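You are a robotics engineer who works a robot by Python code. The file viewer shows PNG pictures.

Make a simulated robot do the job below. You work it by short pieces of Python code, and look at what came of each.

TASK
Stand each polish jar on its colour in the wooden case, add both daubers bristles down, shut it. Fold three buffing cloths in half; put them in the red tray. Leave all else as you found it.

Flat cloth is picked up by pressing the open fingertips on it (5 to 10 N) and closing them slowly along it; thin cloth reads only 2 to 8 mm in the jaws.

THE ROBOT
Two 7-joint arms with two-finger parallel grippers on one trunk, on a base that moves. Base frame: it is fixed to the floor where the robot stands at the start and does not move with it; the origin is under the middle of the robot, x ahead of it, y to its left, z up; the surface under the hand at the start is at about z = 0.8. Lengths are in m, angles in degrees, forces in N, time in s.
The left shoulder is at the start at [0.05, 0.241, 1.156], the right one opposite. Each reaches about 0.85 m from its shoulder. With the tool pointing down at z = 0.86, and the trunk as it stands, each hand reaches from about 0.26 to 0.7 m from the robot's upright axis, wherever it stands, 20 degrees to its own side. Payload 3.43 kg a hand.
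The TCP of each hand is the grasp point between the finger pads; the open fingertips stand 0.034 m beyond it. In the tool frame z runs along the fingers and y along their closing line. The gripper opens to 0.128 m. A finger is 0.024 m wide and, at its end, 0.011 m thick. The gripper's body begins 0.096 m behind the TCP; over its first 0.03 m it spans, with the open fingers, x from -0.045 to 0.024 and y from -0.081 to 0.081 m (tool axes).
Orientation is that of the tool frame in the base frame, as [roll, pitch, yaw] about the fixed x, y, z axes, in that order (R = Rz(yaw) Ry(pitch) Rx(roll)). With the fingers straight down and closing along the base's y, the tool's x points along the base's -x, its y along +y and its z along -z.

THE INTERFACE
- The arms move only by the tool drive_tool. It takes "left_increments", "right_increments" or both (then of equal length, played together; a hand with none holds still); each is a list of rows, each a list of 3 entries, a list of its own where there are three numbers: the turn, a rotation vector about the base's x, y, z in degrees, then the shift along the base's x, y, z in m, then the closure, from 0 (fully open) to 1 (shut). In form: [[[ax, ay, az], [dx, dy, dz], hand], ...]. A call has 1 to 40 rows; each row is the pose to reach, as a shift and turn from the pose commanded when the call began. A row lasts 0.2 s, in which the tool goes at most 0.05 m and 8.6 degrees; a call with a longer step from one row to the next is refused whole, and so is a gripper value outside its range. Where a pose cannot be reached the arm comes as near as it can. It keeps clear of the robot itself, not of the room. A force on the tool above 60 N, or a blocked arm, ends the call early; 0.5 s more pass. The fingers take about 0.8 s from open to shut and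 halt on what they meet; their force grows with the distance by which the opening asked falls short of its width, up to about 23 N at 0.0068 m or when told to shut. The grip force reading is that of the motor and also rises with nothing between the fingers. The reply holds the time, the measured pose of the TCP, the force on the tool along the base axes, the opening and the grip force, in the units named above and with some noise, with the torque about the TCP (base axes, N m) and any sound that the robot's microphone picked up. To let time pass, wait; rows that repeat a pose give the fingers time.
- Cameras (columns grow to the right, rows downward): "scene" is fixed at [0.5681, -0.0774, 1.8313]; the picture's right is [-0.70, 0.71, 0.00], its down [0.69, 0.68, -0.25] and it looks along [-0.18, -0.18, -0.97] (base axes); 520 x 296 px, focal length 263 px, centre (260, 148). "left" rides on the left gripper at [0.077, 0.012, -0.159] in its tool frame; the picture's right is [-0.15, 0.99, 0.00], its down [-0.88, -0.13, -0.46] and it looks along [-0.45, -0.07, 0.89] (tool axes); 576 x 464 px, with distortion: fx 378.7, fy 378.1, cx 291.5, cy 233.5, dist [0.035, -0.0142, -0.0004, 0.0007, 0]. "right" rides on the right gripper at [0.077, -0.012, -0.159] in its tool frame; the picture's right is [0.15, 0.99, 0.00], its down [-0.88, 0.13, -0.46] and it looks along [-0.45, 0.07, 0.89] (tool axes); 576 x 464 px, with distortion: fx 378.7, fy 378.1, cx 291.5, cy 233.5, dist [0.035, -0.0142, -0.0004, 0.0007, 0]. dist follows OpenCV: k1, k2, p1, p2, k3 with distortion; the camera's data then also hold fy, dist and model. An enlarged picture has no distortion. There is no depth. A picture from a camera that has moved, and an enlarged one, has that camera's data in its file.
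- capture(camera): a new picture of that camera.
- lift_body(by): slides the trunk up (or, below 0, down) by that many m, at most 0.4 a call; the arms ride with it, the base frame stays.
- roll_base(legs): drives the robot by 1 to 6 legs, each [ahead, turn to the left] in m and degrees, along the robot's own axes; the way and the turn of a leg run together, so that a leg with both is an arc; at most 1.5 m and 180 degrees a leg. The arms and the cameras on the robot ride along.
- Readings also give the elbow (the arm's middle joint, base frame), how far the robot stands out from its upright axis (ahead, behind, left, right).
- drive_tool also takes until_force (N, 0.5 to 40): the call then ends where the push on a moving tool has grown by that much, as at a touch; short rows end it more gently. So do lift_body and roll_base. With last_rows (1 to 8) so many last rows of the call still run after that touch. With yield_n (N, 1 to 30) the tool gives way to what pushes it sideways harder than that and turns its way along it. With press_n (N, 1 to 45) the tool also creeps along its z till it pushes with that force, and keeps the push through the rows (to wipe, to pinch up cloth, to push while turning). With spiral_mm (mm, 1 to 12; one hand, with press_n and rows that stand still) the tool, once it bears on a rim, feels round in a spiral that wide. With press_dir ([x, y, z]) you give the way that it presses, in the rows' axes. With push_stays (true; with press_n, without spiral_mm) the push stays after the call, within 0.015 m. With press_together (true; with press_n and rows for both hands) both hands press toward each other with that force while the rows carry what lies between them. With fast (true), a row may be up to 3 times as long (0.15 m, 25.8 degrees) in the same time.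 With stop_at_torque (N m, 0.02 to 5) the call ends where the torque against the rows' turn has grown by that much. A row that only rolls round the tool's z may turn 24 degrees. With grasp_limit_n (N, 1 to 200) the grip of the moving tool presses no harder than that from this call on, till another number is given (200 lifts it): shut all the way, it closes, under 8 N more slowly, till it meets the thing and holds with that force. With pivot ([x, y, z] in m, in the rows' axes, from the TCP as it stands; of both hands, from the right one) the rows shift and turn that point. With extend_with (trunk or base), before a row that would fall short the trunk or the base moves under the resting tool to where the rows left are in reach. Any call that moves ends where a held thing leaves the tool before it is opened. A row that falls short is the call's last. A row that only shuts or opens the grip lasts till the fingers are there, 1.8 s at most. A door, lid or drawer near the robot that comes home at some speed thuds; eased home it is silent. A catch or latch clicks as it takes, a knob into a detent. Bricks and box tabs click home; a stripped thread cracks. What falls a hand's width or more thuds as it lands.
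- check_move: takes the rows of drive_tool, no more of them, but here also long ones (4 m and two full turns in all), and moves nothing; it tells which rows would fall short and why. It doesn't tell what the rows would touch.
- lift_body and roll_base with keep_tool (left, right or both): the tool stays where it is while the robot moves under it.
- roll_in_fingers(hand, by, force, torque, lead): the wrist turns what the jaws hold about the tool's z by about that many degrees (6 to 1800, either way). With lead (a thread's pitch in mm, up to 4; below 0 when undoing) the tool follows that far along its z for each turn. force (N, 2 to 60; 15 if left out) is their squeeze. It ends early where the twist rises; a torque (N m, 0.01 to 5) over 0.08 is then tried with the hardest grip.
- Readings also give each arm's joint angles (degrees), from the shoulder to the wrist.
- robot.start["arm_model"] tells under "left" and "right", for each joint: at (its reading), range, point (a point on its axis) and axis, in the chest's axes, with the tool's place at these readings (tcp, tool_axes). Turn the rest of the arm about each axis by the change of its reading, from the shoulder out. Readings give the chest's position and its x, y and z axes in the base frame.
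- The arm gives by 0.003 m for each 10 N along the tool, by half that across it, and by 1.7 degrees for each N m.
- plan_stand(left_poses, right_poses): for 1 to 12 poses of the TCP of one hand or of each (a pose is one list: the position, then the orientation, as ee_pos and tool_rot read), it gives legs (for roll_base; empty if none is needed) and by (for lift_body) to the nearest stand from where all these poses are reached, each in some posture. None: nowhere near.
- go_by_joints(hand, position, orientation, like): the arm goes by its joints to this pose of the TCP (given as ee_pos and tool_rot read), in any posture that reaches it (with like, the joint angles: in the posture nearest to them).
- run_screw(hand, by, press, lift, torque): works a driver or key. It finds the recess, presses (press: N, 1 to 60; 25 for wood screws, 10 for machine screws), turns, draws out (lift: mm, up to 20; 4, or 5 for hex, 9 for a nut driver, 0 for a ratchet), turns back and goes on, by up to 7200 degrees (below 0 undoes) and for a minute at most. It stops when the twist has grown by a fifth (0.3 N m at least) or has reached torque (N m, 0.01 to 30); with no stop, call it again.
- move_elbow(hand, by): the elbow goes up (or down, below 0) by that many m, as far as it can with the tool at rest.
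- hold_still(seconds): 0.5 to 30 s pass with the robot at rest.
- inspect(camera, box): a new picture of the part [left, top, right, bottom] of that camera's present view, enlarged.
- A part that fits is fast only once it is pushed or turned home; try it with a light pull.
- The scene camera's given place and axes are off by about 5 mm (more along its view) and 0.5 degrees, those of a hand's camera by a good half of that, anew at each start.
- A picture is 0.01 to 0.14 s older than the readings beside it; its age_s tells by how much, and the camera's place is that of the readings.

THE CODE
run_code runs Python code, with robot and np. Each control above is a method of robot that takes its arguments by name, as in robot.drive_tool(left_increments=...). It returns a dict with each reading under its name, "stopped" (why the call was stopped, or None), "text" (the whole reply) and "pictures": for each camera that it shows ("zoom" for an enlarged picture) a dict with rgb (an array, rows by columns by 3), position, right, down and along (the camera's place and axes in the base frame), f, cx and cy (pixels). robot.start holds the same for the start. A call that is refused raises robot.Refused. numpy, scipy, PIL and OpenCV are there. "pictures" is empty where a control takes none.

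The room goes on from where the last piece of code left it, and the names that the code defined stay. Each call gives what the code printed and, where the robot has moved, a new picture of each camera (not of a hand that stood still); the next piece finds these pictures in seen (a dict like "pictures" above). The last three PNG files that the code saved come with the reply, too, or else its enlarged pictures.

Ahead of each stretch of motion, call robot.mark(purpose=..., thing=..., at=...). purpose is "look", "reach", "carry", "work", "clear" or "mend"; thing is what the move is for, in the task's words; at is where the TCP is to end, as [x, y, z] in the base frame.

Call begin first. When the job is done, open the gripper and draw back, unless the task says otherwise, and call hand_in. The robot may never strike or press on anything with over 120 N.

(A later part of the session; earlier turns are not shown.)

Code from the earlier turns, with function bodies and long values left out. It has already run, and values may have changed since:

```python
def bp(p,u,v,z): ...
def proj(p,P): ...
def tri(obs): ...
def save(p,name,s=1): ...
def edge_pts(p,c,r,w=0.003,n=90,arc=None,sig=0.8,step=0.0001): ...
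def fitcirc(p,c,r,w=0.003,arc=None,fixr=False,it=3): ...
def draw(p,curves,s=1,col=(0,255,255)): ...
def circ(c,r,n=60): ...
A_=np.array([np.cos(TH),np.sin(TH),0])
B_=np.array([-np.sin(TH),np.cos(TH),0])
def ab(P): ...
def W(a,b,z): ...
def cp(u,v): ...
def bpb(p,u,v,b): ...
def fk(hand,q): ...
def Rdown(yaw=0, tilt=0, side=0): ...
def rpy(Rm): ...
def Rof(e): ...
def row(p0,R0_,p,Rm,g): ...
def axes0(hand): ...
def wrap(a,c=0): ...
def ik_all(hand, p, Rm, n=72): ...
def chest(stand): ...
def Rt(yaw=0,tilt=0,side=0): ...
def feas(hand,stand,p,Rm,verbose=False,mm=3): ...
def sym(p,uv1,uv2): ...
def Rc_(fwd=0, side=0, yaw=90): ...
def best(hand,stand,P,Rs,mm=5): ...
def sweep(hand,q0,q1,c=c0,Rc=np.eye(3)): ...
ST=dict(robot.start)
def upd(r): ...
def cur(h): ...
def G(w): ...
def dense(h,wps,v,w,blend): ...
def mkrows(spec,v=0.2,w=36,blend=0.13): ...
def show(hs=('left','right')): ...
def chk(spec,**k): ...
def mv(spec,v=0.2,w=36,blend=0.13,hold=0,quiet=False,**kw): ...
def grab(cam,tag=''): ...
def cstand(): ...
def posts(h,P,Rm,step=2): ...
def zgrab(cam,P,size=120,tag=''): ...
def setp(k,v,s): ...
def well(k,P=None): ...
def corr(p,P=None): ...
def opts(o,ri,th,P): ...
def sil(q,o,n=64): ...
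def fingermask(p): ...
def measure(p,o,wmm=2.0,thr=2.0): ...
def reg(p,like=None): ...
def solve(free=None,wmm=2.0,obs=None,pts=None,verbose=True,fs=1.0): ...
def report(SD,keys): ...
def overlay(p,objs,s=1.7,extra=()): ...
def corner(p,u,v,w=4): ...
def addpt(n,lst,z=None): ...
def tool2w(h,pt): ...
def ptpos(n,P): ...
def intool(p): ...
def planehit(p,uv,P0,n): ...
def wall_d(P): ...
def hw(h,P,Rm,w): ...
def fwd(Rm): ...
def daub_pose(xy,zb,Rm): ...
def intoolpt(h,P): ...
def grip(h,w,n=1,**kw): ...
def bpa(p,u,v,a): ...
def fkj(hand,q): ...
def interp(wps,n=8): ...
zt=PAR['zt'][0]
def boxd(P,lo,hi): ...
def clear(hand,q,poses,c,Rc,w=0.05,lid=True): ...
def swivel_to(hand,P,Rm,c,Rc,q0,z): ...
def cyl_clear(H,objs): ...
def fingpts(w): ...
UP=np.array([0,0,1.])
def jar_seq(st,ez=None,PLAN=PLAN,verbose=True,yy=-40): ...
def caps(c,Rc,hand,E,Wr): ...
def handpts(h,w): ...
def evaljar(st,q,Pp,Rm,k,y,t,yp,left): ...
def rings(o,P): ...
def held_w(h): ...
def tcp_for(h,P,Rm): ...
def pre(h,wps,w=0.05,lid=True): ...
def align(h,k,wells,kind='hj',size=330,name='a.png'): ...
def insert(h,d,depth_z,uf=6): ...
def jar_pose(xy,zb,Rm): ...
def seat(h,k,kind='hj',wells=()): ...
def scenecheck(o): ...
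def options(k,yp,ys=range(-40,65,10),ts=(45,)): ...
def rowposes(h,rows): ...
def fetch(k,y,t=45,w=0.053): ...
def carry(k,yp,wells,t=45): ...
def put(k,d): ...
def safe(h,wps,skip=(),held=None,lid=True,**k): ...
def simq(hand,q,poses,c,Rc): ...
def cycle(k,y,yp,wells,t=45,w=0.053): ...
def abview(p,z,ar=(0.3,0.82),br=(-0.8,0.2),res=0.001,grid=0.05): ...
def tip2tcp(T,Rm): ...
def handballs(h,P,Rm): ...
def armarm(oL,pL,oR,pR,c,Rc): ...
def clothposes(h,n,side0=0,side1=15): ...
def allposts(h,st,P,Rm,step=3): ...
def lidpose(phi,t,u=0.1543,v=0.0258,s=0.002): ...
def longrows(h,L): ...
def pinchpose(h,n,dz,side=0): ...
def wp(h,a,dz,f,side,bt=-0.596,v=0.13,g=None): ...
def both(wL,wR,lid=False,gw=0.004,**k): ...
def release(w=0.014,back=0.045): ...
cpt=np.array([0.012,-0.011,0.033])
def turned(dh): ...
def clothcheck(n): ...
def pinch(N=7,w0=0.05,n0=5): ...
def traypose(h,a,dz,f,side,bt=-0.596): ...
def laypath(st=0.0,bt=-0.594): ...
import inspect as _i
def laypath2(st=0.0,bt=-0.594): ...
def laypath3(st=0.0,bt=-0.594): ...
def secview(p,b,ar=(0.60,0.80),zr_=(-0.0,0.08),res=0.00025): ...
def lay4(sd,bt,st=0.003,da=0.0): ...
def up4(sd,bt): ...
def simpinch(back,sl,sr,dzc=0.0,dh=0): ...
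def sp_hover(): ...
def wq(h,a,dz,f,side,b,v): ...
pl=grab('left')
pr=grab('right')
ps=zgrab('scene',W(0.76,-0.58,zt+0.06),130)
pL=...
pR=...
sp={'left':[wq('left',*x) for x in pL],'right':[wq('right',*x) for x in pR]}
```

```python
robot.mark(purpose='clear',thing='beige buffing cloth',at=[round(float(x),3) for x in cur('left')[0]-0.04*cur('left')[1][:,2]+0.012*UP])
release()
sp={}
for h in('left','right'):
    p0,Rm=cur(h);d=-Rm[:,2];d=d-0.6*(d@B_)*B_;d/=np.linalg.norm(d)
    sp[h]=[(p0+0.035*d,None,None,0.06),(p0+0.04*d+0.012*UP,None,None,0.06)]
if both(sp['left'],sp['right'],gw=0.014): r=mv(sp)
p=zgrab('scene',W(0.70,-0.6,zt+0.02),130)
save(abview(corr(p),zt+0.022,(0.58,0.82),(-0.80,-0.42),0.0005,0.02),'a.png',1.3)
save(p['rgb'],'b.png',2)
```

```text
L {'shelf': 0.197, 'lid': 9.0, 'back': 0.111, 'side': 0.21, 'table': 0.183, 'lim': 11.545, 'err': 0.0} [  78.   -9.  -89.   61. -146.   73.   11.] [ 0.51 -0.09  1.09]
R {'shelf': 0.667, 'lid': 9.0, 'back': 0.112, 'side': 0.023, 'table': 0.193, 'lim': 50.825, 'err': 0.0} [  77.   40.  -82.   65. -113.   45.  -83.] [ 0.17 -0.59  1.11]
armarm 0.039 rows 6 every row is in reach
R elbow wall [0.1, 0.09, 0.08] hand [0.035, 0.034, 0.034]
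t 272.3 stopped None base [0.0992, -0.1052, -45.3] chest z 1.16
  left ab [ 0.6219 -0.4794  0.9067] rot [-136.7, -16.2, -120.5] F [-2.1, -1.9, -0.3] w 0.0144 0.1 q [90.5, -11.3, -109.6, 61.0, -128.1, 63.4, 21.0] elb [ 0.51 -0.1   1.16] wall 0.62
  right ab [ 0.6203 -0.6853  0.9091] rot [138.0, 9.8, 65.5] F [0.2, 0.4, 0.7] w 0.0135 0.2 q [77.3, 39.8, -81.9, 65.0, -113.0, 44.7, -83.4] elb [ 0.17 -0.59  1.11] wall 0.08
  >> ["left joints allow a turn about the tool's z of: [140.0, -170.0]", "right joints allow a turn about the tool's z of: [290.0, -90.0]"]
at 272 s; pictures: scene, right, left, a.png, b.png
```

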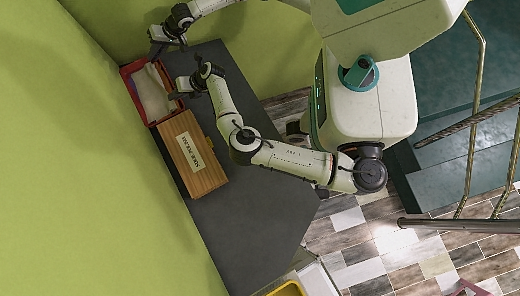

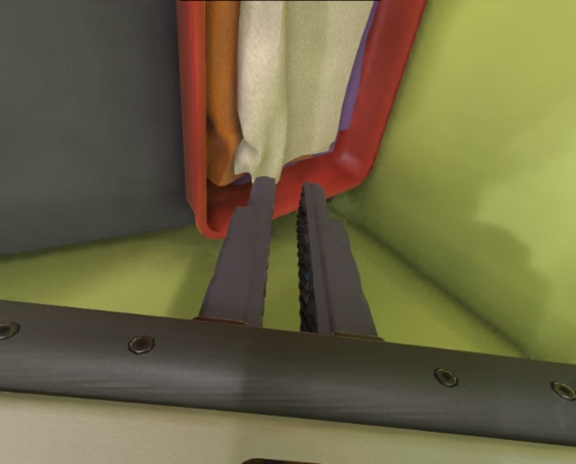

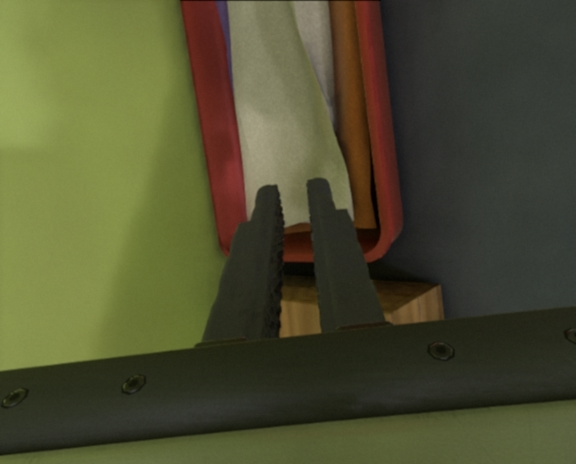

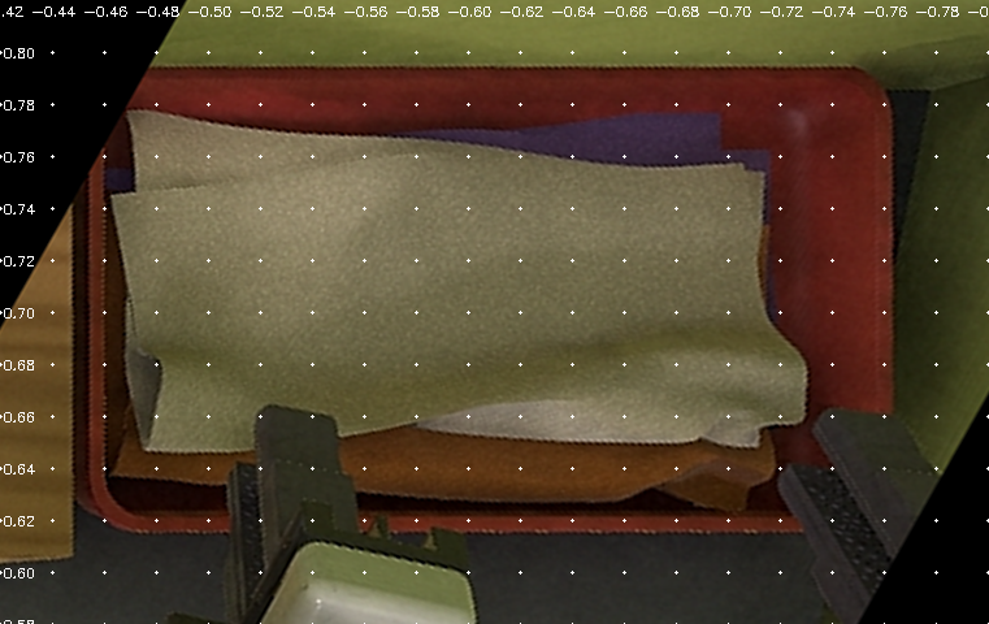

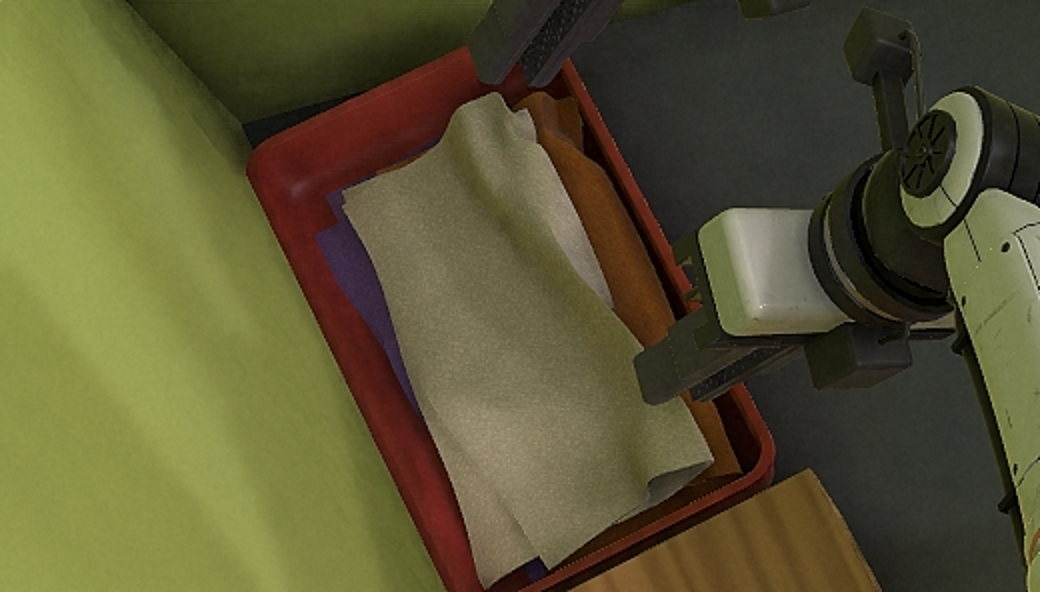

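```python
zr=robot.inspect(camera='right',box=[160,20,400,240])['pictures']['zoom'];zr['cam']='right'
ps=zgrab('scene',W(0.68,-0.69,zt+0.03),50)
ps2=zgrab('scene',W(0.71,-0.49,zt+0.03),56)
save(zr['rgb'],'a.png',1.7);save(ps['rgb'],'b.png',2);save(ps2['rgb'],'c.png',2)
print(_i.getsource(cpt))
```

```text
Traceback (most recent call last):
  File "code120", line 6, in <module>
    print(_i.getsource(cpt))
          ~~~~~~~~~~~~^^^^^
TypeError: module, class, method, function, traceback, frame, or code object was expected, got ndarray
at 272 s; pictures: a.png, b.png, c.png
```

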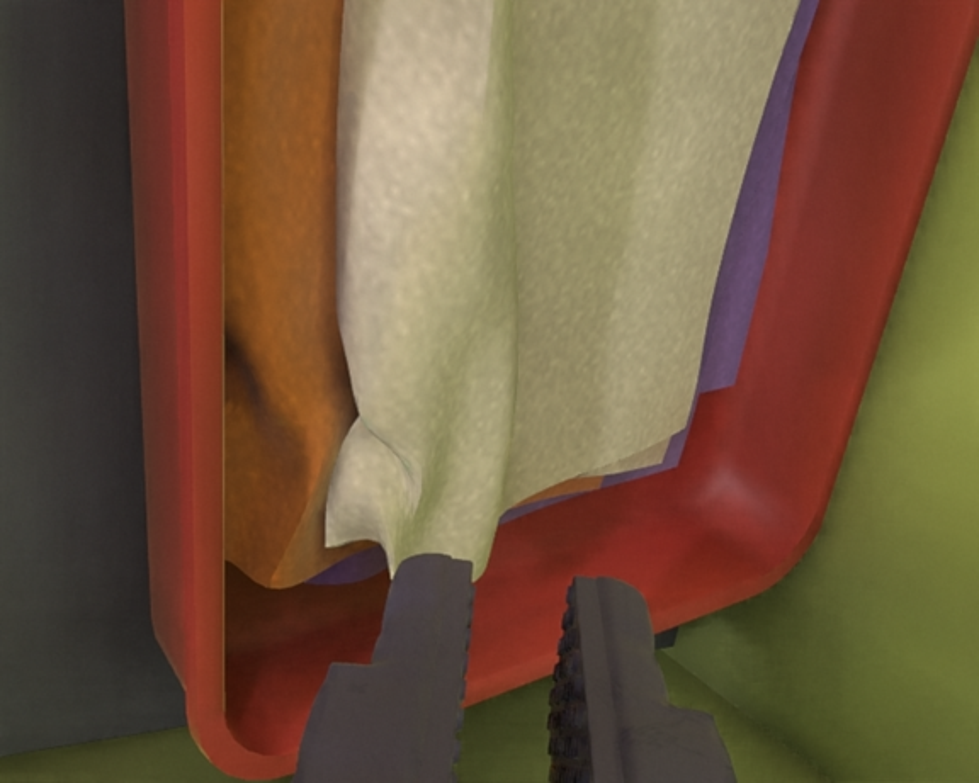

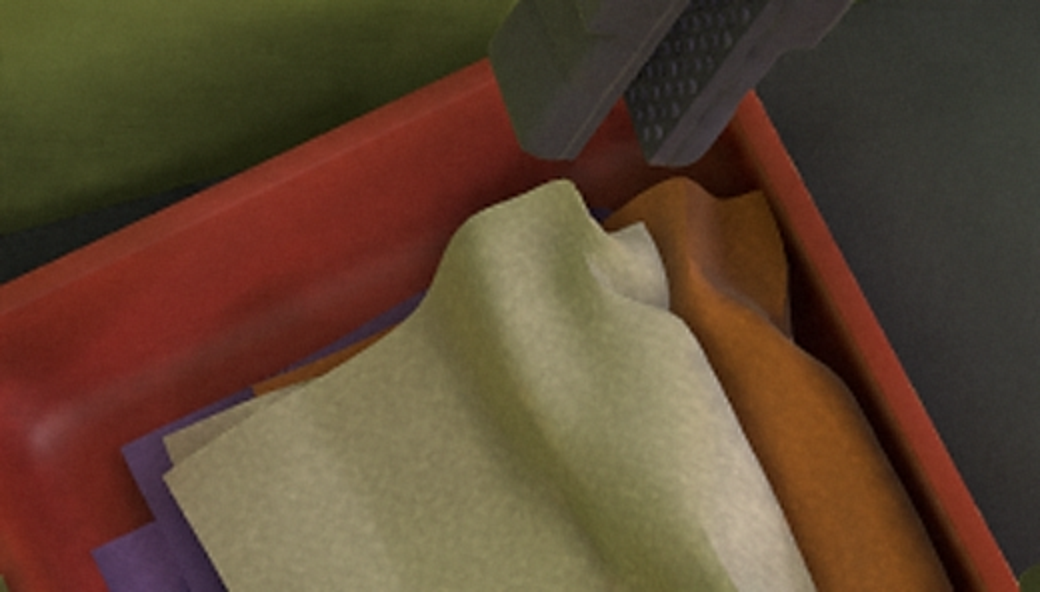

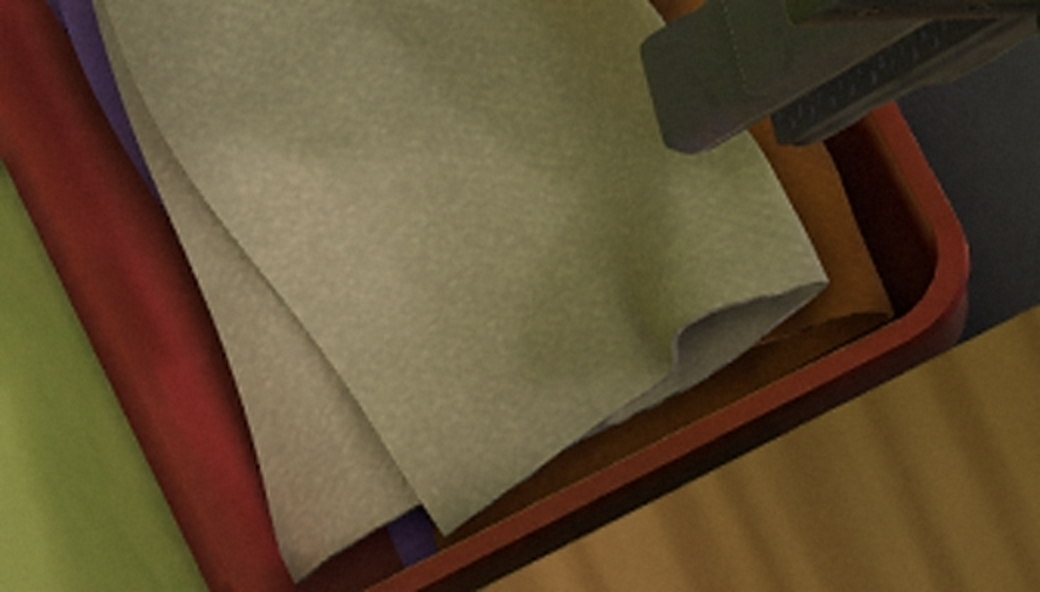

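```python
for nm,uv,us in(('crease tab',(327,545),(643,223)),('hump near top',(392,578),(572,183)),('hump far top',(485,570),(470,220)),('upper corner',(686,428),(163,475)),('lower corner',(662,463),(164,437)),('orange ridge',(272,586),(680,178))):
    P,e=tri([(corr(zr),uv[0]/1.7,uv[1]/1.7),(corr(ps),us[0]/2,us[1]/2)])
    print(nm,(ab(P)-[0,0,zt]).round(4),np.round(e,4))
print(cpt, cpt.shape)
for nm in ('Rs','stroke','cpose','spose'):
    if nm in globals(): print(nm,globals()[nm])
```

```text
crease tab [ 0.6484 -0.7109  0.0232] [0.0006 0.0006]
hump near top [ 0.6563 -0.7158  0.0345] [0.001 0.001]
hump far top [ 0.6778 -0.7186  0.0356] [0. 0.]
upper corner [ 0.7598 -0.7168  0.0092] [0.0007 0.0007]
lower corner [ 0.7566 -0.7266  0.0069] [0.0006 0.0006]
orange ridge [ 0.6375 -0.7176  0.022 ] [0.0004 0.0004]
[ 0.012 -0.011  0.033] (3,)
Rs [[ 0.51920764  0.69250249  0.50086299]
 [ 0.80300641 -0.19465367 -0.56328559]
 [-0.29258186  0.69465837 -0.65714961]]
at 272 s; pictures: none, as the robot has not moved
```

```python
def densehand(w=0.0):
    pts=[]
    # fingers
    for z,t in((0.034,0.011),(0.02,0.012),(0.012,0.016),(0.0,0.018),(-0.02,0.021),(-0.04,0.024),(-0.06,0.027),(-0.08,0.03),(-0.096,0.032)):
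        for x in(-0.012,0,0.012):
            for y in(-1,0,1): pts.append((x,y*(t+w/2),z))
    for z in np.linspace(-0.096,-0.16,5):
        for x in np.linspace(-0.045,0.024,8):
            for y in np.linspace(-0.081,0.081,17): pts.append((x,y,z))
    return np.array(pts)
DH=densehand()
def spose(a,b,dz,f,side):
    Rm=Rc_(f,side,90);tip=np.array([(x,y,0.033) for x in(-0.012,0.012) for y in(-0.011,0.011)])
    k=np.argmin((tip@Rm.T)[:,2]);return W(a,b,zt+dz)-Rm@tip[k],Rm
def obst(P,Rm):
    X=P+DH@Rm.T
    case=boxd(X,[0.603,-0.430,0.7],[0.752,-0.105,zt+0.061]).min()
    tl=boxd(X,[0.615,-0.459,0.7],[0.792,-0.448,zt+0.035]).min();tn=boxd(X,[0.615,-0.752,0.7],[0.624,-0.448,zt+0.035]).min();tf=boxd(X,[0.781,-0.752,0.7],[0.792,-0.448,zt+0.035]).min()
    return np.round([case,tl,tn,tf,X[DH[:,2]<-0.09][:,2].min()-zt],3)
for b in(-0.485,-0.50):
  for f in(24,30,36,42):
    for side in(20,26):
        P1,Rm=spose(0.728,b,0.011,f,side);P2,_=spose(0.748,b,0.011,f,side)
        rows=mkrows({'left':[(P1+0.04*UP,Rm,1.0,0.1),(P1,Rm,1.0,0.1),(P2,Rm,1.0,0.1)]})
        t=robot.check_move(**rows)['text']
        print(b,f,side,obst(P1,Rm),obst(P2,Rm),t[:130])
```

```text
-0.485 24 20 [0.022 0.015 0.058 0.033 0.083] [0.022 0.015 0.059 0.013 0.083] left hand would fall short: row 6, 7, 8, 9, 10 (row 6: the arm would meet the robot's body; short by 0.016 m and 2.0 degrees; no c
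-0.485 24 26 [0.014 0.012 0.057 0.033 0.075] [0.014 0.012 0.058 0.013 0.075] left hand would fall short: row 8, 9, 10 (row 8: the arm would meet the robot's body; short by 0.011 m and 0.0 degrees; no clear p
-0.485 30 20 [0.01  0.015 0.047 0.033 0.071] [0.01  0.015 0.046 0.013 0.071] left hand would fall short: row 6, 7, 8, 9, 10 (row 6: the arm would meet the robot's body; short by 0.006 m and 1.0 degrees; no c
-0.485 30 26 [0.003 0.012 0.046 0.033 0.064] [0.003 0.012 0.046 0.013 0.064] left hand would fall short: row 10 (row 10: the arm would meet the robot's body; short by 0.006 m and 0.0 degrees; the last pose i
-0.485 36 20 [0.    0.013 0.036 0.035 0.059] [0.    0.013 0.034 0.015 0.059] left hand would fall short: row 7, 8, 9, 10 (row 7: the arm would meet the robot's body; short by 0.008 m and 0.0 degrees; no clea
-0.485 36 26 [0.    0.009 0.036 0.035 0.052] [0.    0.009 0.034 0.015 0.052] every row is in reach
-0.485 42 20 [0.    0.01  0.029 0.036 0.046] [0.    0.01  0.021 0.016 0.046] left hand would fall short: row 8, 9, 10 (row 8: the arm would meet the robot's body; short by 0.013 m and 0.0 degrees; the last p
-0.485 42 26 [0.    0.005 0.029 0.036 0.04 ] [0.    0.005 0.021 0.016 0.04 ] every row is in reach
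-0.5 24 20 [0.022 0.029 0.053 0.033 0.083] [0.022 0.029 0.055 0.013 0.083] left hand would fall short: row 5, 6, 7, 8, 9, 10 (row 5: the arm would meet the robot's body; short by 0.013 m and 2.0 degrees; n
-0.5 24 26 [0.014 0.024 0.051 0.033 0.075] [0.014 0.024 0.053 0.013 0.075] left hand would fall short: row 6, 7, 8, 9, 10 (row 6: the arm would meet the robot's body; short by 0.006 m and 1.0 degrees; no c
-0.5 30 20 [0.01  0.027 0.042 0.033 0.071] [0.01  0.027 0.042 0.013 0.071] left hand would fall short: row 5, 6, 7, 8, 9, 10 (row 5: the arm would meet the robot's body; short by 0.008 m and 1.0 degrees; n
-0.5 30 26 [0.003 0.022 0.04  0.033 0.064] [0.003 0.022 0.041 0.013 0.064] left hand would fall short: row 7, 8, 9, 10 (row 7: the arm would meet the robot's body; short by 0.006 m and 0.0 degrees; no clea
-0.5 36 20 [0.    0.025 0.032 0.035 0.059] [0.    0.025 0.03  0.015 0.059] left hand would fall short: row 5, 6, 7, 8, 9, 10 (row 5: the arm would meet the robot's body; short by 0.004 m and 0.0 degrees; n
-0.5 36 26 [0.    0.02  0.03  0.035 0.052] [0.    0.02  0.028 0.015 0.052] left hand would fall short: row 9, 10 (row 9: the arm would meet the robot's body; short by 0.012 m and 0.0 degrees; the last pose
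-0.5 42 20 [0.    0.024 0.024 0.036 0.046] [0.    0.017 0.017 0.016 0.046] left hand would fall short: row 6, 7, 8, 9, 10 (row 6: the arm would meet the robot's body; short by 0.014 m and 0.0 degrees; no c
-0.5 42 26 [0.    0.018 0.022 0.036 0.04 ] [0.    0.016 0.016 0.016 0.04 ] left hand would fall short: row 10 (row 10: the arm would meet the robot's body; short by 0.009 m and 0.0 degrees; the last pose i
at 272 s; pictures: scene
```

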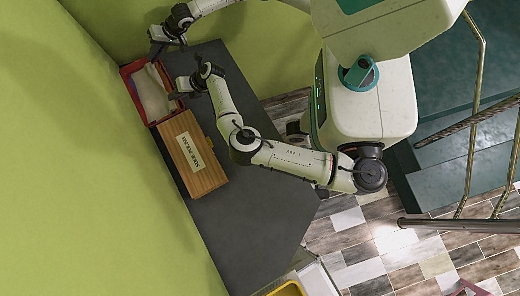

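```python
def spose(a,b,dz,f,side,yaw=90):
    Rm=Rc_(f,side,yaw);tip=np.array([(x,y,0.033) for x in(-0.012,0.012) for y in(-0.011,0.011)])
    k=np.argmin((tip@Rm.T)[:,2]);return W(a,b,zt+dz)-Rm@tip[k],Rm
for f,side in((20,30),(24,28),(24,32),(27,28)):
    P1,Rm=spose(0.712,-0.484,0.011,f,side);P2,_=spose(0.732,-0.484,0.011,f,side)
    t=robot.check_move(**mkrows({'left':[(P1+0.04*UP,Rm,1.0,0.1),(P1,Rm,1.0,0.1),(P2,Rm,1.0,0.1)]}))['text']
    print('L',f,side,obst(P1,Rm),obst(P2,Rm),t[:100])
# left hand's place when clear
Lc=(W(0.50,-0.20,zt+0.22),Rc_(15,10,90))
for f,side in((30,0),(34,0),(38,0),(34,-10),(38,-10),(42,-14)):
    P1,Rm=spose(0.727,-0.488,0.011,f,side,-90);P2,_=spose(0.747,-0.488,0.011,f,side,-90)
    p0,R0=cur('right')
    c,Rc=cstand()
    poses=interp([(p0,R0),(P1+0.05*UP,Rm),(P1,Rm),(P2,Rm)],5)
    o,m=clear('right',ST['right_joint angles'],poses,c,Rc,0.0,False)
    print('R',f,side,obst(P1,Rm),obst(P2,Rm),m,o[-1][0].round(0))
```

```text
L 20 30 [0.016 0.009 0.062 0.048 0.077] [0.016 0.009 0.064 0.028 0.077] every row is in reach
L 24 28 [0.011 0.01  0.058 0.049 0.072] [0.011 0.01  0.057 0.029 0.072] every row is in reach
L 24 32 [0.005 0.008 0.058 0.049 0.066] [0.005 0.008 0.057 0.029 0.066] every row is in reach
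L 27 28 [0.006 0.01  0.055 0.049 0.067] [0.006 0.01  0.052 0.029 0.067] every row is in reach
R 30 0 [0.034 0.005 0.054 0.034 0.088] [0.034 0.005 0.053 0.014 0.088] {'shelf': 0.589, 'lid': 9.0, 'back': 0.026, 'side': 0.038, 'table': 0.201, 'lim': 20.131, 'err': 0.0} [  77.   -2.  -80.   22. -101.   53.  -97.]
R 34 0 [0.05  0.029 0.047 0.035 0.079] [0.049 0.029 0.044 0.015 0.079] {'shelf': 0.613, 'lid': 9.0, 'back': 0.027, 'side': 0.036, 'table': 0.192, 'lim': 27.022, 'err': 0.0} [  76.    4.  -79.   30. -102.   48.  -96.]
R 38 0 [0.048 0.029 0.041 0.036 0.07 ] [0.047 0.029 0.035 0.016 0.07 ] {'shelf': 0.613, 'lid': 9.0, 'back': 0.028, 'side': 0.034, 'table': 0.182, 'lim': 32.453, 'err': 0.0} [  74.    9.  -81.   39. -105.   44.  -90.]
R 34 -10 [0.034 0.005 0.04  0.035 0.072] [0.034 0.005 0.037 0.015 0.072] {'shelf': 0.63, 'lid': 9.0, 'back': 0.027, 'side': 0.036, 'table': 0.19, 'lim': 15.159, 'err': 0.0} [  76.   -0.  -73.   17.  -89.   52. -115.]
R 38 -10 [0.034 0.005 0.034 0.036 0.063] [0.034 0.005 0.028 0.016 0.063] {'shelf': 0.63, 'lid': 9.0, 'back': 0.028, 'side': 0.034, 'table': 0.18, 'lim': 30.182, 'err': 0.0} [  73.    8.  -74.   32.  -91.   47. -108.]
R 42 -14 [0.034 0.005 0.025 0.037 0.051] [0.034 0.005 0.016 0.017 0.051] {'shelf': 0.647, 'lid': 9.0, 'back': 0.029, 'side': 0.032, 'table': 0.166, 'lim': 31.241, 'err': 0.0} [  71.   10.  -71.   33.  -85.   46. -116.]
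at 272 s; pictures: scene
```

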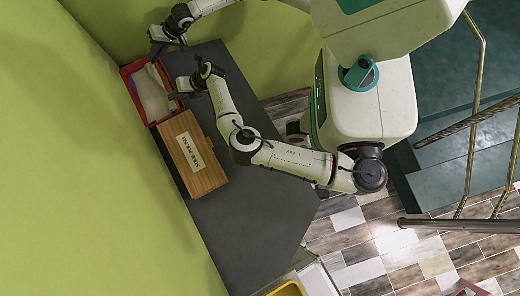

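```python
Rk=Rc_(36,0,-90);tipe=np.array([(0,y,0.033) for y in(-0.011,0.011)]);ck=tipe[np.argmin((tipe@Rk.T)[:,2])]
def kpose(a,b,dz): return W(a,b,zt+dz)-Rk@ck
pl0,Rl0=cur('left');pr0,Rr0=cur('right')
spL=[(W(0.585,-0.37,zt+0.17),Rc_(32,18,90),G(0.05),0.16),(W(0.52,-0.22,zt+0.21),Rc_(20,10,90),G(0.10),0.16),(W(0.47,-0.10,zt+0.22),Rc_(12,5,90),0.0,0.14),(W(0.46,-0.07,zt+0.22),Rc_(10,4,90),0.0,0.05)]
spR=[(pr0+0.035*B_+0.012*UP+0.01*A_,Rc_(40,10,-90),G(0.014),0.1),(kpose(0.685,-0.565,0.075),Rc_(38,4,-90),1.0,0.13),(kpose(0.722,-0.492,0.05),Rk,1.0,0.11),(kpose(0.725,-0.488,0.017),Rk,1.0,0.05)]
print(both(spL,spR,gw=0.014,blend=0.18))
rows=mkrows({'left':spL,'right':spR},blend=0.18)
print([obst(a,b).min() for a,b,_ in rowposes('right',rows['right_increments'])])
print([obst(a,b)[0] for a,b,_ in rowposes('left',rows['left_increments'])])
```

```text
L {'shelf': 0.015, 'lid': 9.0, 'back': 0.134, 'side': 0.218, 'table': 0.229, 'lim': 0.897, 'err': 0.0} [101.  48. -76. 143. -78. 100.  36.] [0.59 0.19 1.21]
R {'shelf': 0.601, 'lid': 9.0, 'back': 0.044, 'side': 0.023, 'table': 0.193, 'lim': 37.367, 'err': 0.0} [  75.   14.  -83.   51. -109.   48.  -81.] [ 0.28 -0.5   1.08]
armarm 0.048 rows 20 every row is in reach
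R elbow wall [0.08, 0.08, 0.08, 0.09, 0.11, 0.12, 0.14, 0.16, 0.18, 0.18] hand [0.036, 0.047, 0.064, 0.09, 0.118, 0.145, 0.171, 0.196, 0.207, 0.209]
True
[np.float64(0.041), np.float64(0.043), np.float64(0.046), np.float64(0.05), np.float64(0.053), np.float64(0.055), np.float64(0.058), np.float64(0.061), np.float64(0.065), np.float64(0.067), np.float64(0.07), np.float64(0.072), np.float64(0.066), np.float64(0.05), np.float64(0.035), np.float64(0.024), np.float64(0.02), np.float64(0.018), np.float64(0.017), np.float64(0.017)]
[np.float64(0.043), np.float64(0.035), np.float64(0.038), np.float64(0.053), np.float64(0.066), np.float64(0.078), np.float64(0.09), np.float64(0.102), np.float64(0.114), np.float64(0.125), np.float64(0.134), np.float64(0.143), np.float64(0.15), np.float64(0.158), np.float64(0.166), np.float64(0.172), np.float64(0.176), np.float64(0.178), np.float64(0.18), np.float64(0.181)]
at 272 s; pictures: scene
```

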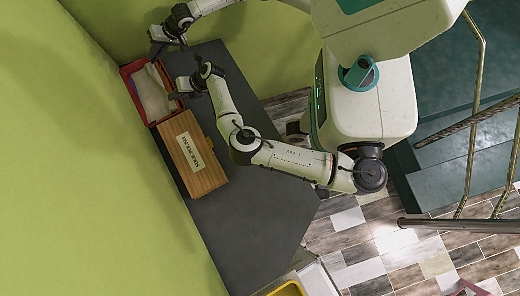

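```python
spL=[(W(0.595,-0.41,zt+0.165),Rc_(34,19,90),G(0.04),0.12),(W(0.545,-0.32,zt+0.205),Rc_(24,14,90),G(0.09),0.13),(W(0.505,-0.26,zt+0.22),Rc_(16,10,90),0.0,0.11),(W(0.495,-0.245,zt+0.22),Rc_(14,9,90),0.0,0.04)]
rows=mkrows({'left':spL,'right':spR},blend=0.18)
print([float(obst(a,b)[0]) for a,b,_ in rowposes('left',rows['left_increments'])])
if both(spL,spR,gw=0.014,blend=0.18):
    robot.mark(purpose='reach',thing='beige buffing cloth',at=[round(float(x),3) for x in kpose(0.725,-0.488,0.011)])
    r=mv({'left':spL,'right':spR},blend=0.18)
    p=zgrab('scene',W(0.70,-0.56,zt+0.02),120)
    save(p['rgb'],'b.png',2)
```

```text
[0.046, 0.041, 0.041, 0.051, 0.064, 0.075, 0.087, 0.099, 0.111, 0.122, 0.13, 0.137, 0.144, 0.149, 0.152, 0.153, 0.155, 0.155]
L {'shelf': 0.112, 'lid': 9.0, 'back': 0.136, 'side': 0.215, 'table': 0.228, 'lim': 14.498, 'err': 0.0} [ 95.  21. -78. 114. -97. 100.  31.] [0.59 0.05 1.19]
R {'shelf': 0.601, 'lid': 9.0, 'back': 0.044, 'side': 0.023, 'table': 0.193, 'lim': 37.367, 'err': 0.0} [  75.   14.  -83.   51. -109.   48.  -81.] [ 0.28 -0.5   1.08]
armarm 0.045 rows 18 every row is in reach
R elbow wall [0.08, 0.08, 0.08, 0.1, 0.12, 0.14, 0.16, 0.18, 0.18] hand [0.036, 0.048, 0.066, 0.099, 0.132, 0.165, 0.194, 0.207, 0.209]
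t 276.5 stopped None base [0.0992, -0.1052, -45.3] chest z 1.16
  left ab [ 0.495  -0.245   1.0219] rot [-166.0, -8.9, -108.1] F [-2.1, -1.9, 0.9] w 0.1274 0.0 q [106.7, 21.9, -89.7, 114.4, -89.8, 89.0, 31.0] elb [0.58 0.06 1.25] wall 0.79
  right ab [ 0.7142 -0.4872  0.8514] rot [144.1, -0.2, 74.4] F [-1.3, -0.2, 1.0] w 0.0 18.1 q [74.7, 14.3, -82.5, 50.7, -108.7, 47.7, -81.4] elb [ 0.28 -0.5   1.08] wall 0.18
  >> ["left joints allow a turn about the tool's z of: [200.0, -140.0]", "right joints allow a turn about the tool's z of: [280.0, -90.0]"]
at 276 s; pictures: scene, right, left, b.png
```

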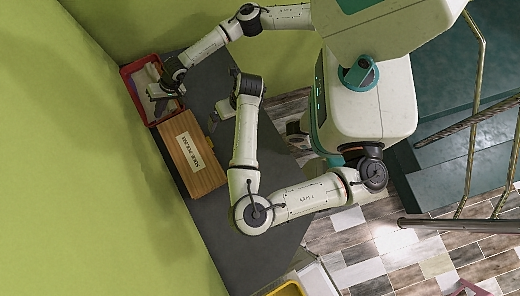

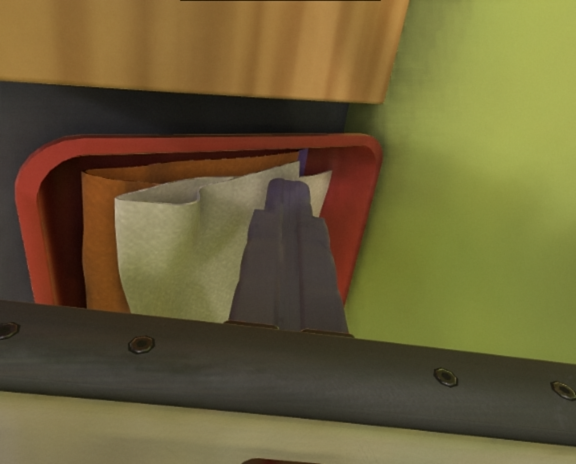

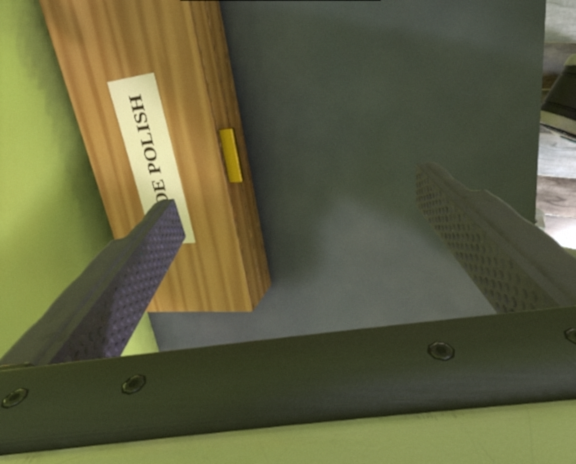

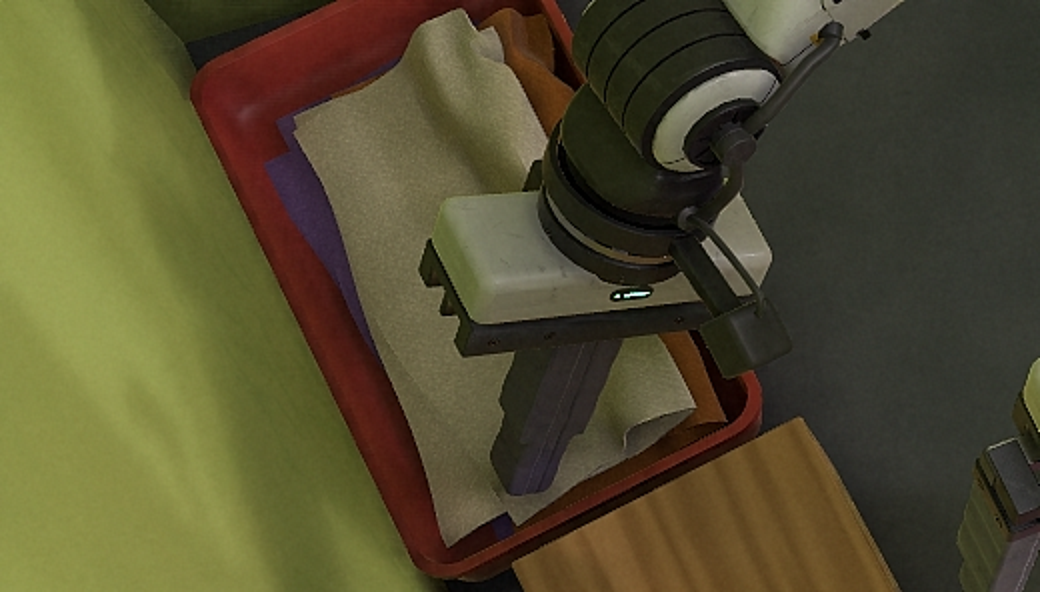

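```python
d=0.022*A_-0.003*B_
robot.mark(purpose='work',thing='beige buffing cloth',at=[round(float(x),3) for x in kpose(0.747,-0.491,0.011)])
rows=[[[0,0,0],[0,0,0],1.0]]*3+[[[0,0,0],[float(x) for x in d*s],1.0] for s in(0.1,0.3,0.5,0.7,0.9,1.0)]
r=upd(robot.drive_tool(right_increments=rows,press_n=4,press_dir=[0,0,-1]));show(('right',))
print([l for l in r['text'].split('\n') if not l.startswith(('left_','right_','chest','trunk','stands','robot'))])
p=zgrab('scene',W(0.70,-0.56,zt+0.02),120)
save(p['rgb'],'b.png',2)
```

```text
t 278.6 stopped None base [0.0992, -0.1052, -45.3] chest z 1.1601
  right ab [ 0.7362 -0.4905  0.844 ] rot [144.0, -0.2, 74.4] F [-3.6, 1.6, 2.7] w 0.0 18.1 q [74.6, 7.1, -80.6, 36.7, -104.6, 46.2, -90.5] elb [ 0.3  -0.47  1.08] wall 0.22
['t: 278.6', "right joints allow a turn about the tool's z of: [270.0, -80.0]"]
at 279 s; pictures: scene, right, b.png
```

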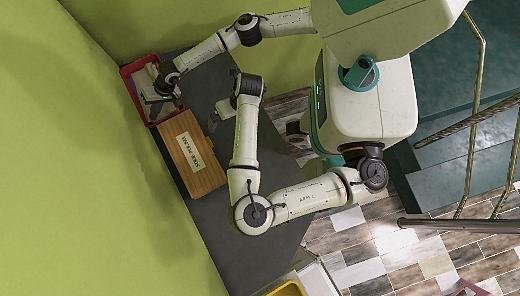

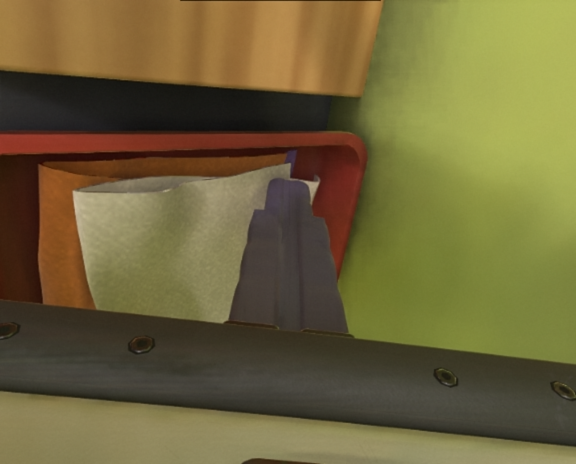

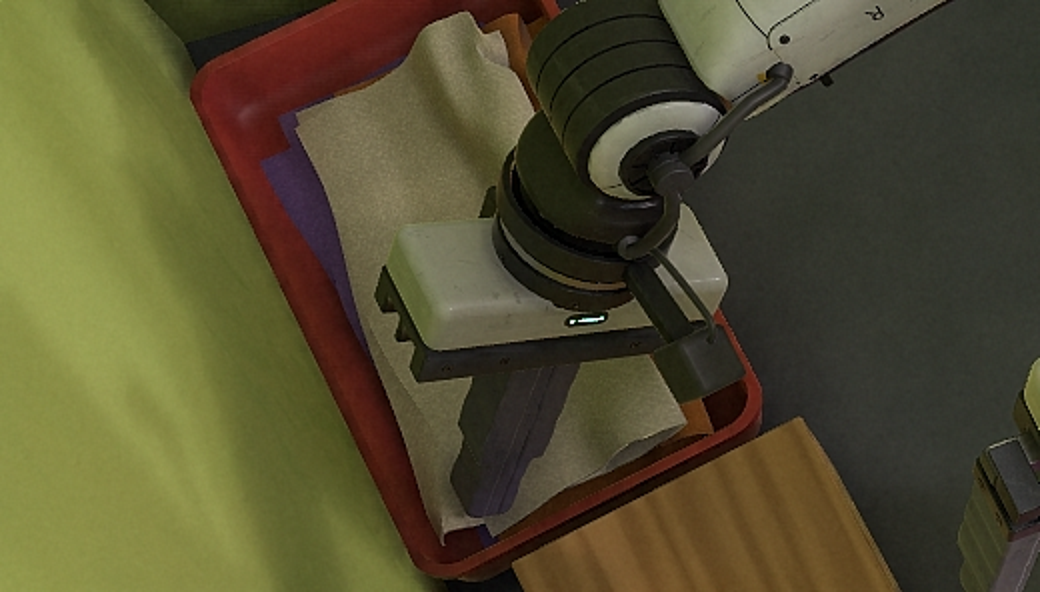

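```python
p0,R0=cur('right')
spR=[(p0+0.03*UP-0.004*A_,R0,1.0,0.06),(W(0.69,-0.51,zt+0.125),Rc_(34,2,-90),1.0,0.12),(W(0.62,-0.56,zt+0.175),Rc_(26,8,-90),G(0.07),0.13),(W(0.575,-0.59,zt+0.20),Rc_(20,12,-90),0.0,0.10)]
pl0,Rl0=cur('left')
ok=both([(pl0,Rl0,0.0,0.1)]*4,spR,gw=0.128,blend=0.15)
if ok:
    robot.mark(purpose='clear',thing='beige buffing cloth',at=[round(float(x),3) for x in spR[-1][0]])
    r=mv({'right':spR},blend=0.15)
    p=zgrab('scene',W(0.70,-0.6,zt+0.02),130)
    save(abview(corr(p),zt+0.014,(0.58,0.82),(-0.80,-0.42),0.0005,0.02),'a.png',1.3)
    save(p['rgb'],'b.png',2)
```

```text
L {'shelf': 0.12, 'lid': 9.0, 'back': 0.149, 'side': 0.387, 'table': 0.299, 'lim': 26.03, 'err': 0.0} [107.  22. -90. 114. -90.  89.  31.] [0.58 0.06 1.24]
R {'shelf': 0.604, 'lid': 9.0, 'back': -0.023, 'side': 0.038, 'table': 0.189, 'lim': 30.555, 'err': 0.0} [  93.   35.  -84.   75. -105.   81.  -77.] [ 0.2  -0.58  1.18]
armarm 0.157 rows 15 every row is in reach
R elbow wall [0.22, 0.2, 0.18, 0.15, 0.13, 0.11, 0.1, 0.09] hand [0.21, 0.21, 0.202, 0.19, 0.174, 0.151, 0.131, 0.121]
at 279 s; pictures: scene
```

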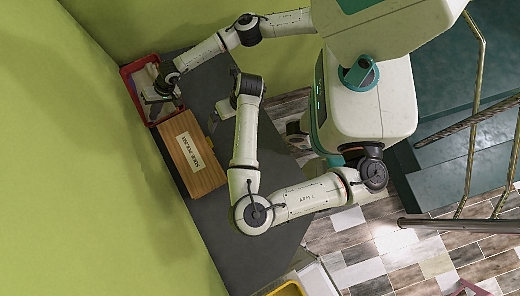

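```python
rows=mkrows({'right':spR},blend=0.15)
cl=[round(float((0.793-hw('right',P,Rm,0.128*(1-g))@A_).min()),3) for P,Rm,g in rowposes('right',rows['right_increments'])]
print(cl)
if min(cl)>0.01 and both([(pl0,Rl0,0.0,0.1)]*4,spR,gw=0.004,blend=0.15):
    robot.mark(purpose='clear',thing='beige buffing cloth',at=[round(float(x),3) for x in spR[-1][0]])
    r=mv({'right':spR},blend=0.15)
    p=zgrab('scene',W(0.70,-0.6,zt+0.02),130)
    save(abview(corr(p),zt+0.014,(0.58,0.82),(-0.80,-0.42),0.0005,0.02),'a.png',1.3)
    save(p['rgb'],'b.png',2)
```

```text
[0.028, 0.03, 0.032, 0.039, 0.051, 0.064, 0.078, 0.087, 0.098, 0.107, 0.116, 0.123, 0.129, 0.131, 0.135]
L {'shelf': 0.12, 'lid': 9.0, 'back': 0.149, 'side': 0.387, 'table': 0.299, 'lim': 26.03, 'err': 0.0} [107.  22. -90. 114. -90.  89.  31.] [0.58 0.06 1.24]
R {'shelf': 0.604, 'lid': 9.0, 'back': 0.027, 'side': 0.038, 'table': 0.189, 'lim': 30.555, 'err': 0.0} [  93.   35.  -84.   75. -105.   81.  -77.] [ 0.2  -0.58  1.18]
armarm 0.157 rows 15 every row is in reach
R elbow wall [0.22, 0.2, 0.18, 0.15, 0.13, 0.11, 0.1, 0.09] hand [0.21, 0.21, 0.202, 0.19, 0.174, 0.151, 0.131, 0.121]
t 282.0 stopped None base [0.0992, -0.1052, -45.3] chest z 1.16
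  right ab [ 0.5749 -0.5903  1.0004] rot [159.7, 11.4, 70.3] F [0.1, 0.3, 1.9] w 0.1264 0.1 q [93.1, 34.9, -84.3, 75.3, -105.2, 80.9, -77.0] elb [ 0.2  -0.58  1.18] wall 0.09
  >> ["right joints allow a turn about the tool's z of: [270.0, -90.0]"]
at 282 s; pictures: scene, right, a.png, b.png
```

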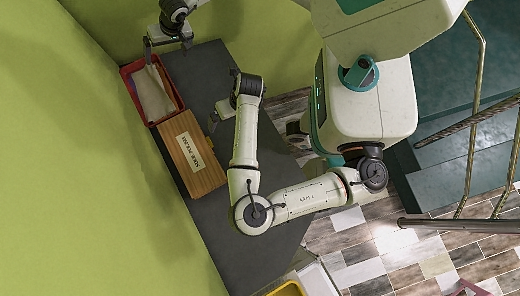

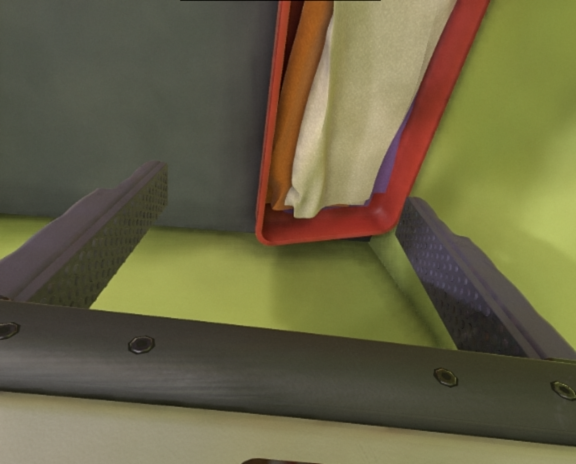

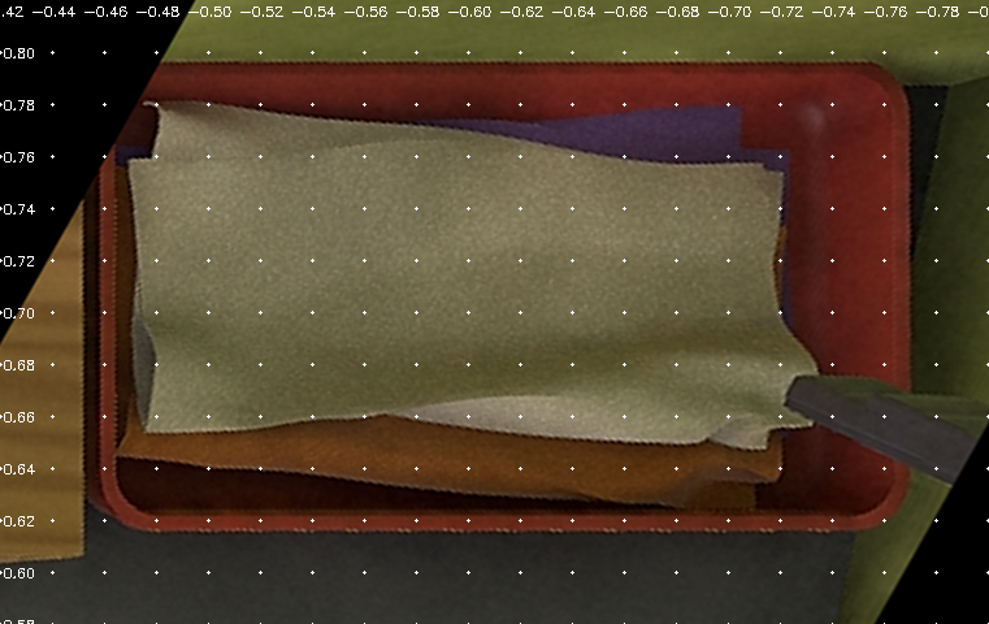

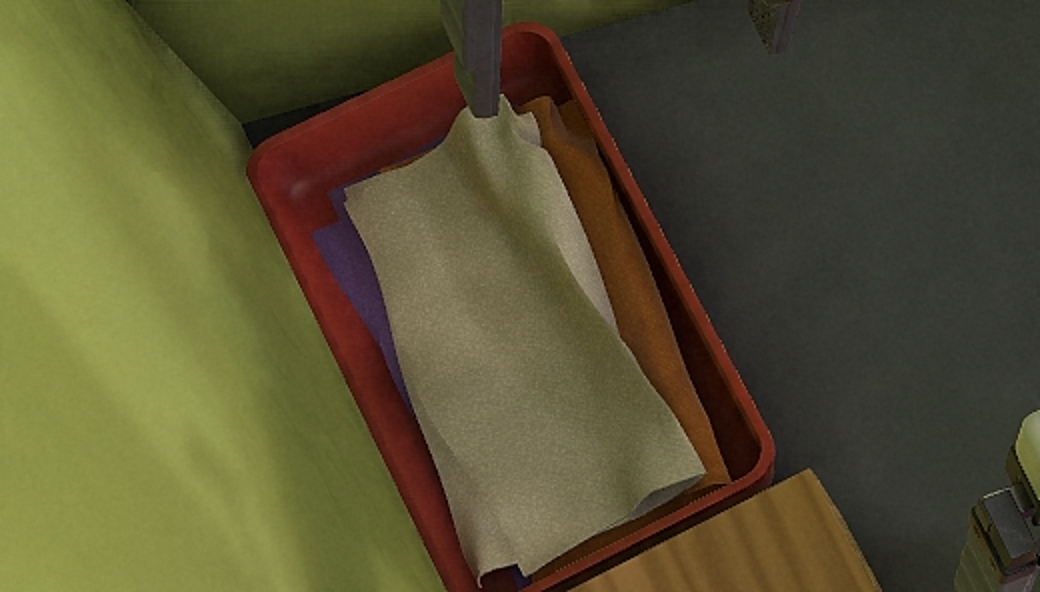

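```python
ps=grab('scene')
save(np.vstack([robot.start['pictures']['scene']['rgb'],ps['rgb']]),'a.png',2)
p=zgrab('scene',W(0.66,-0.27,zt+0.04),150)
save(p['rgb'],'b.png',2)
pl=grab('left');save(pl['rgb'],'c.png',1.5)
show()
```

```text
t 282.0 stopped None base [0.0992, -0.1052, -45.3] chest z 1.16
  left ab [ 0.495  -0.2451  1.0219] rot [-166.0, -8.9, -108.1] F [-2.4, -1.9, 0.6] w 0.1274 0.0 q [106.7, 21.9, -89.7, 114.3, -89.8, 89.0, 31.0] elb [0.58 0.06 1.25] wall 0.79
  right ab [ 0.5749 -0.5903  1.0004] rot [159.7, 11.4, 70.3] F [0.1, 0.3, 1.9] w 0.1264 0.1 q [93.1, 34.9, -84.3, 75.3, -105.2, 80.9, -77.0] elb [ 0.2  -0.58  1.18] wall 0.09
at 282 s; pictures: a.png, b.png, c.png
```

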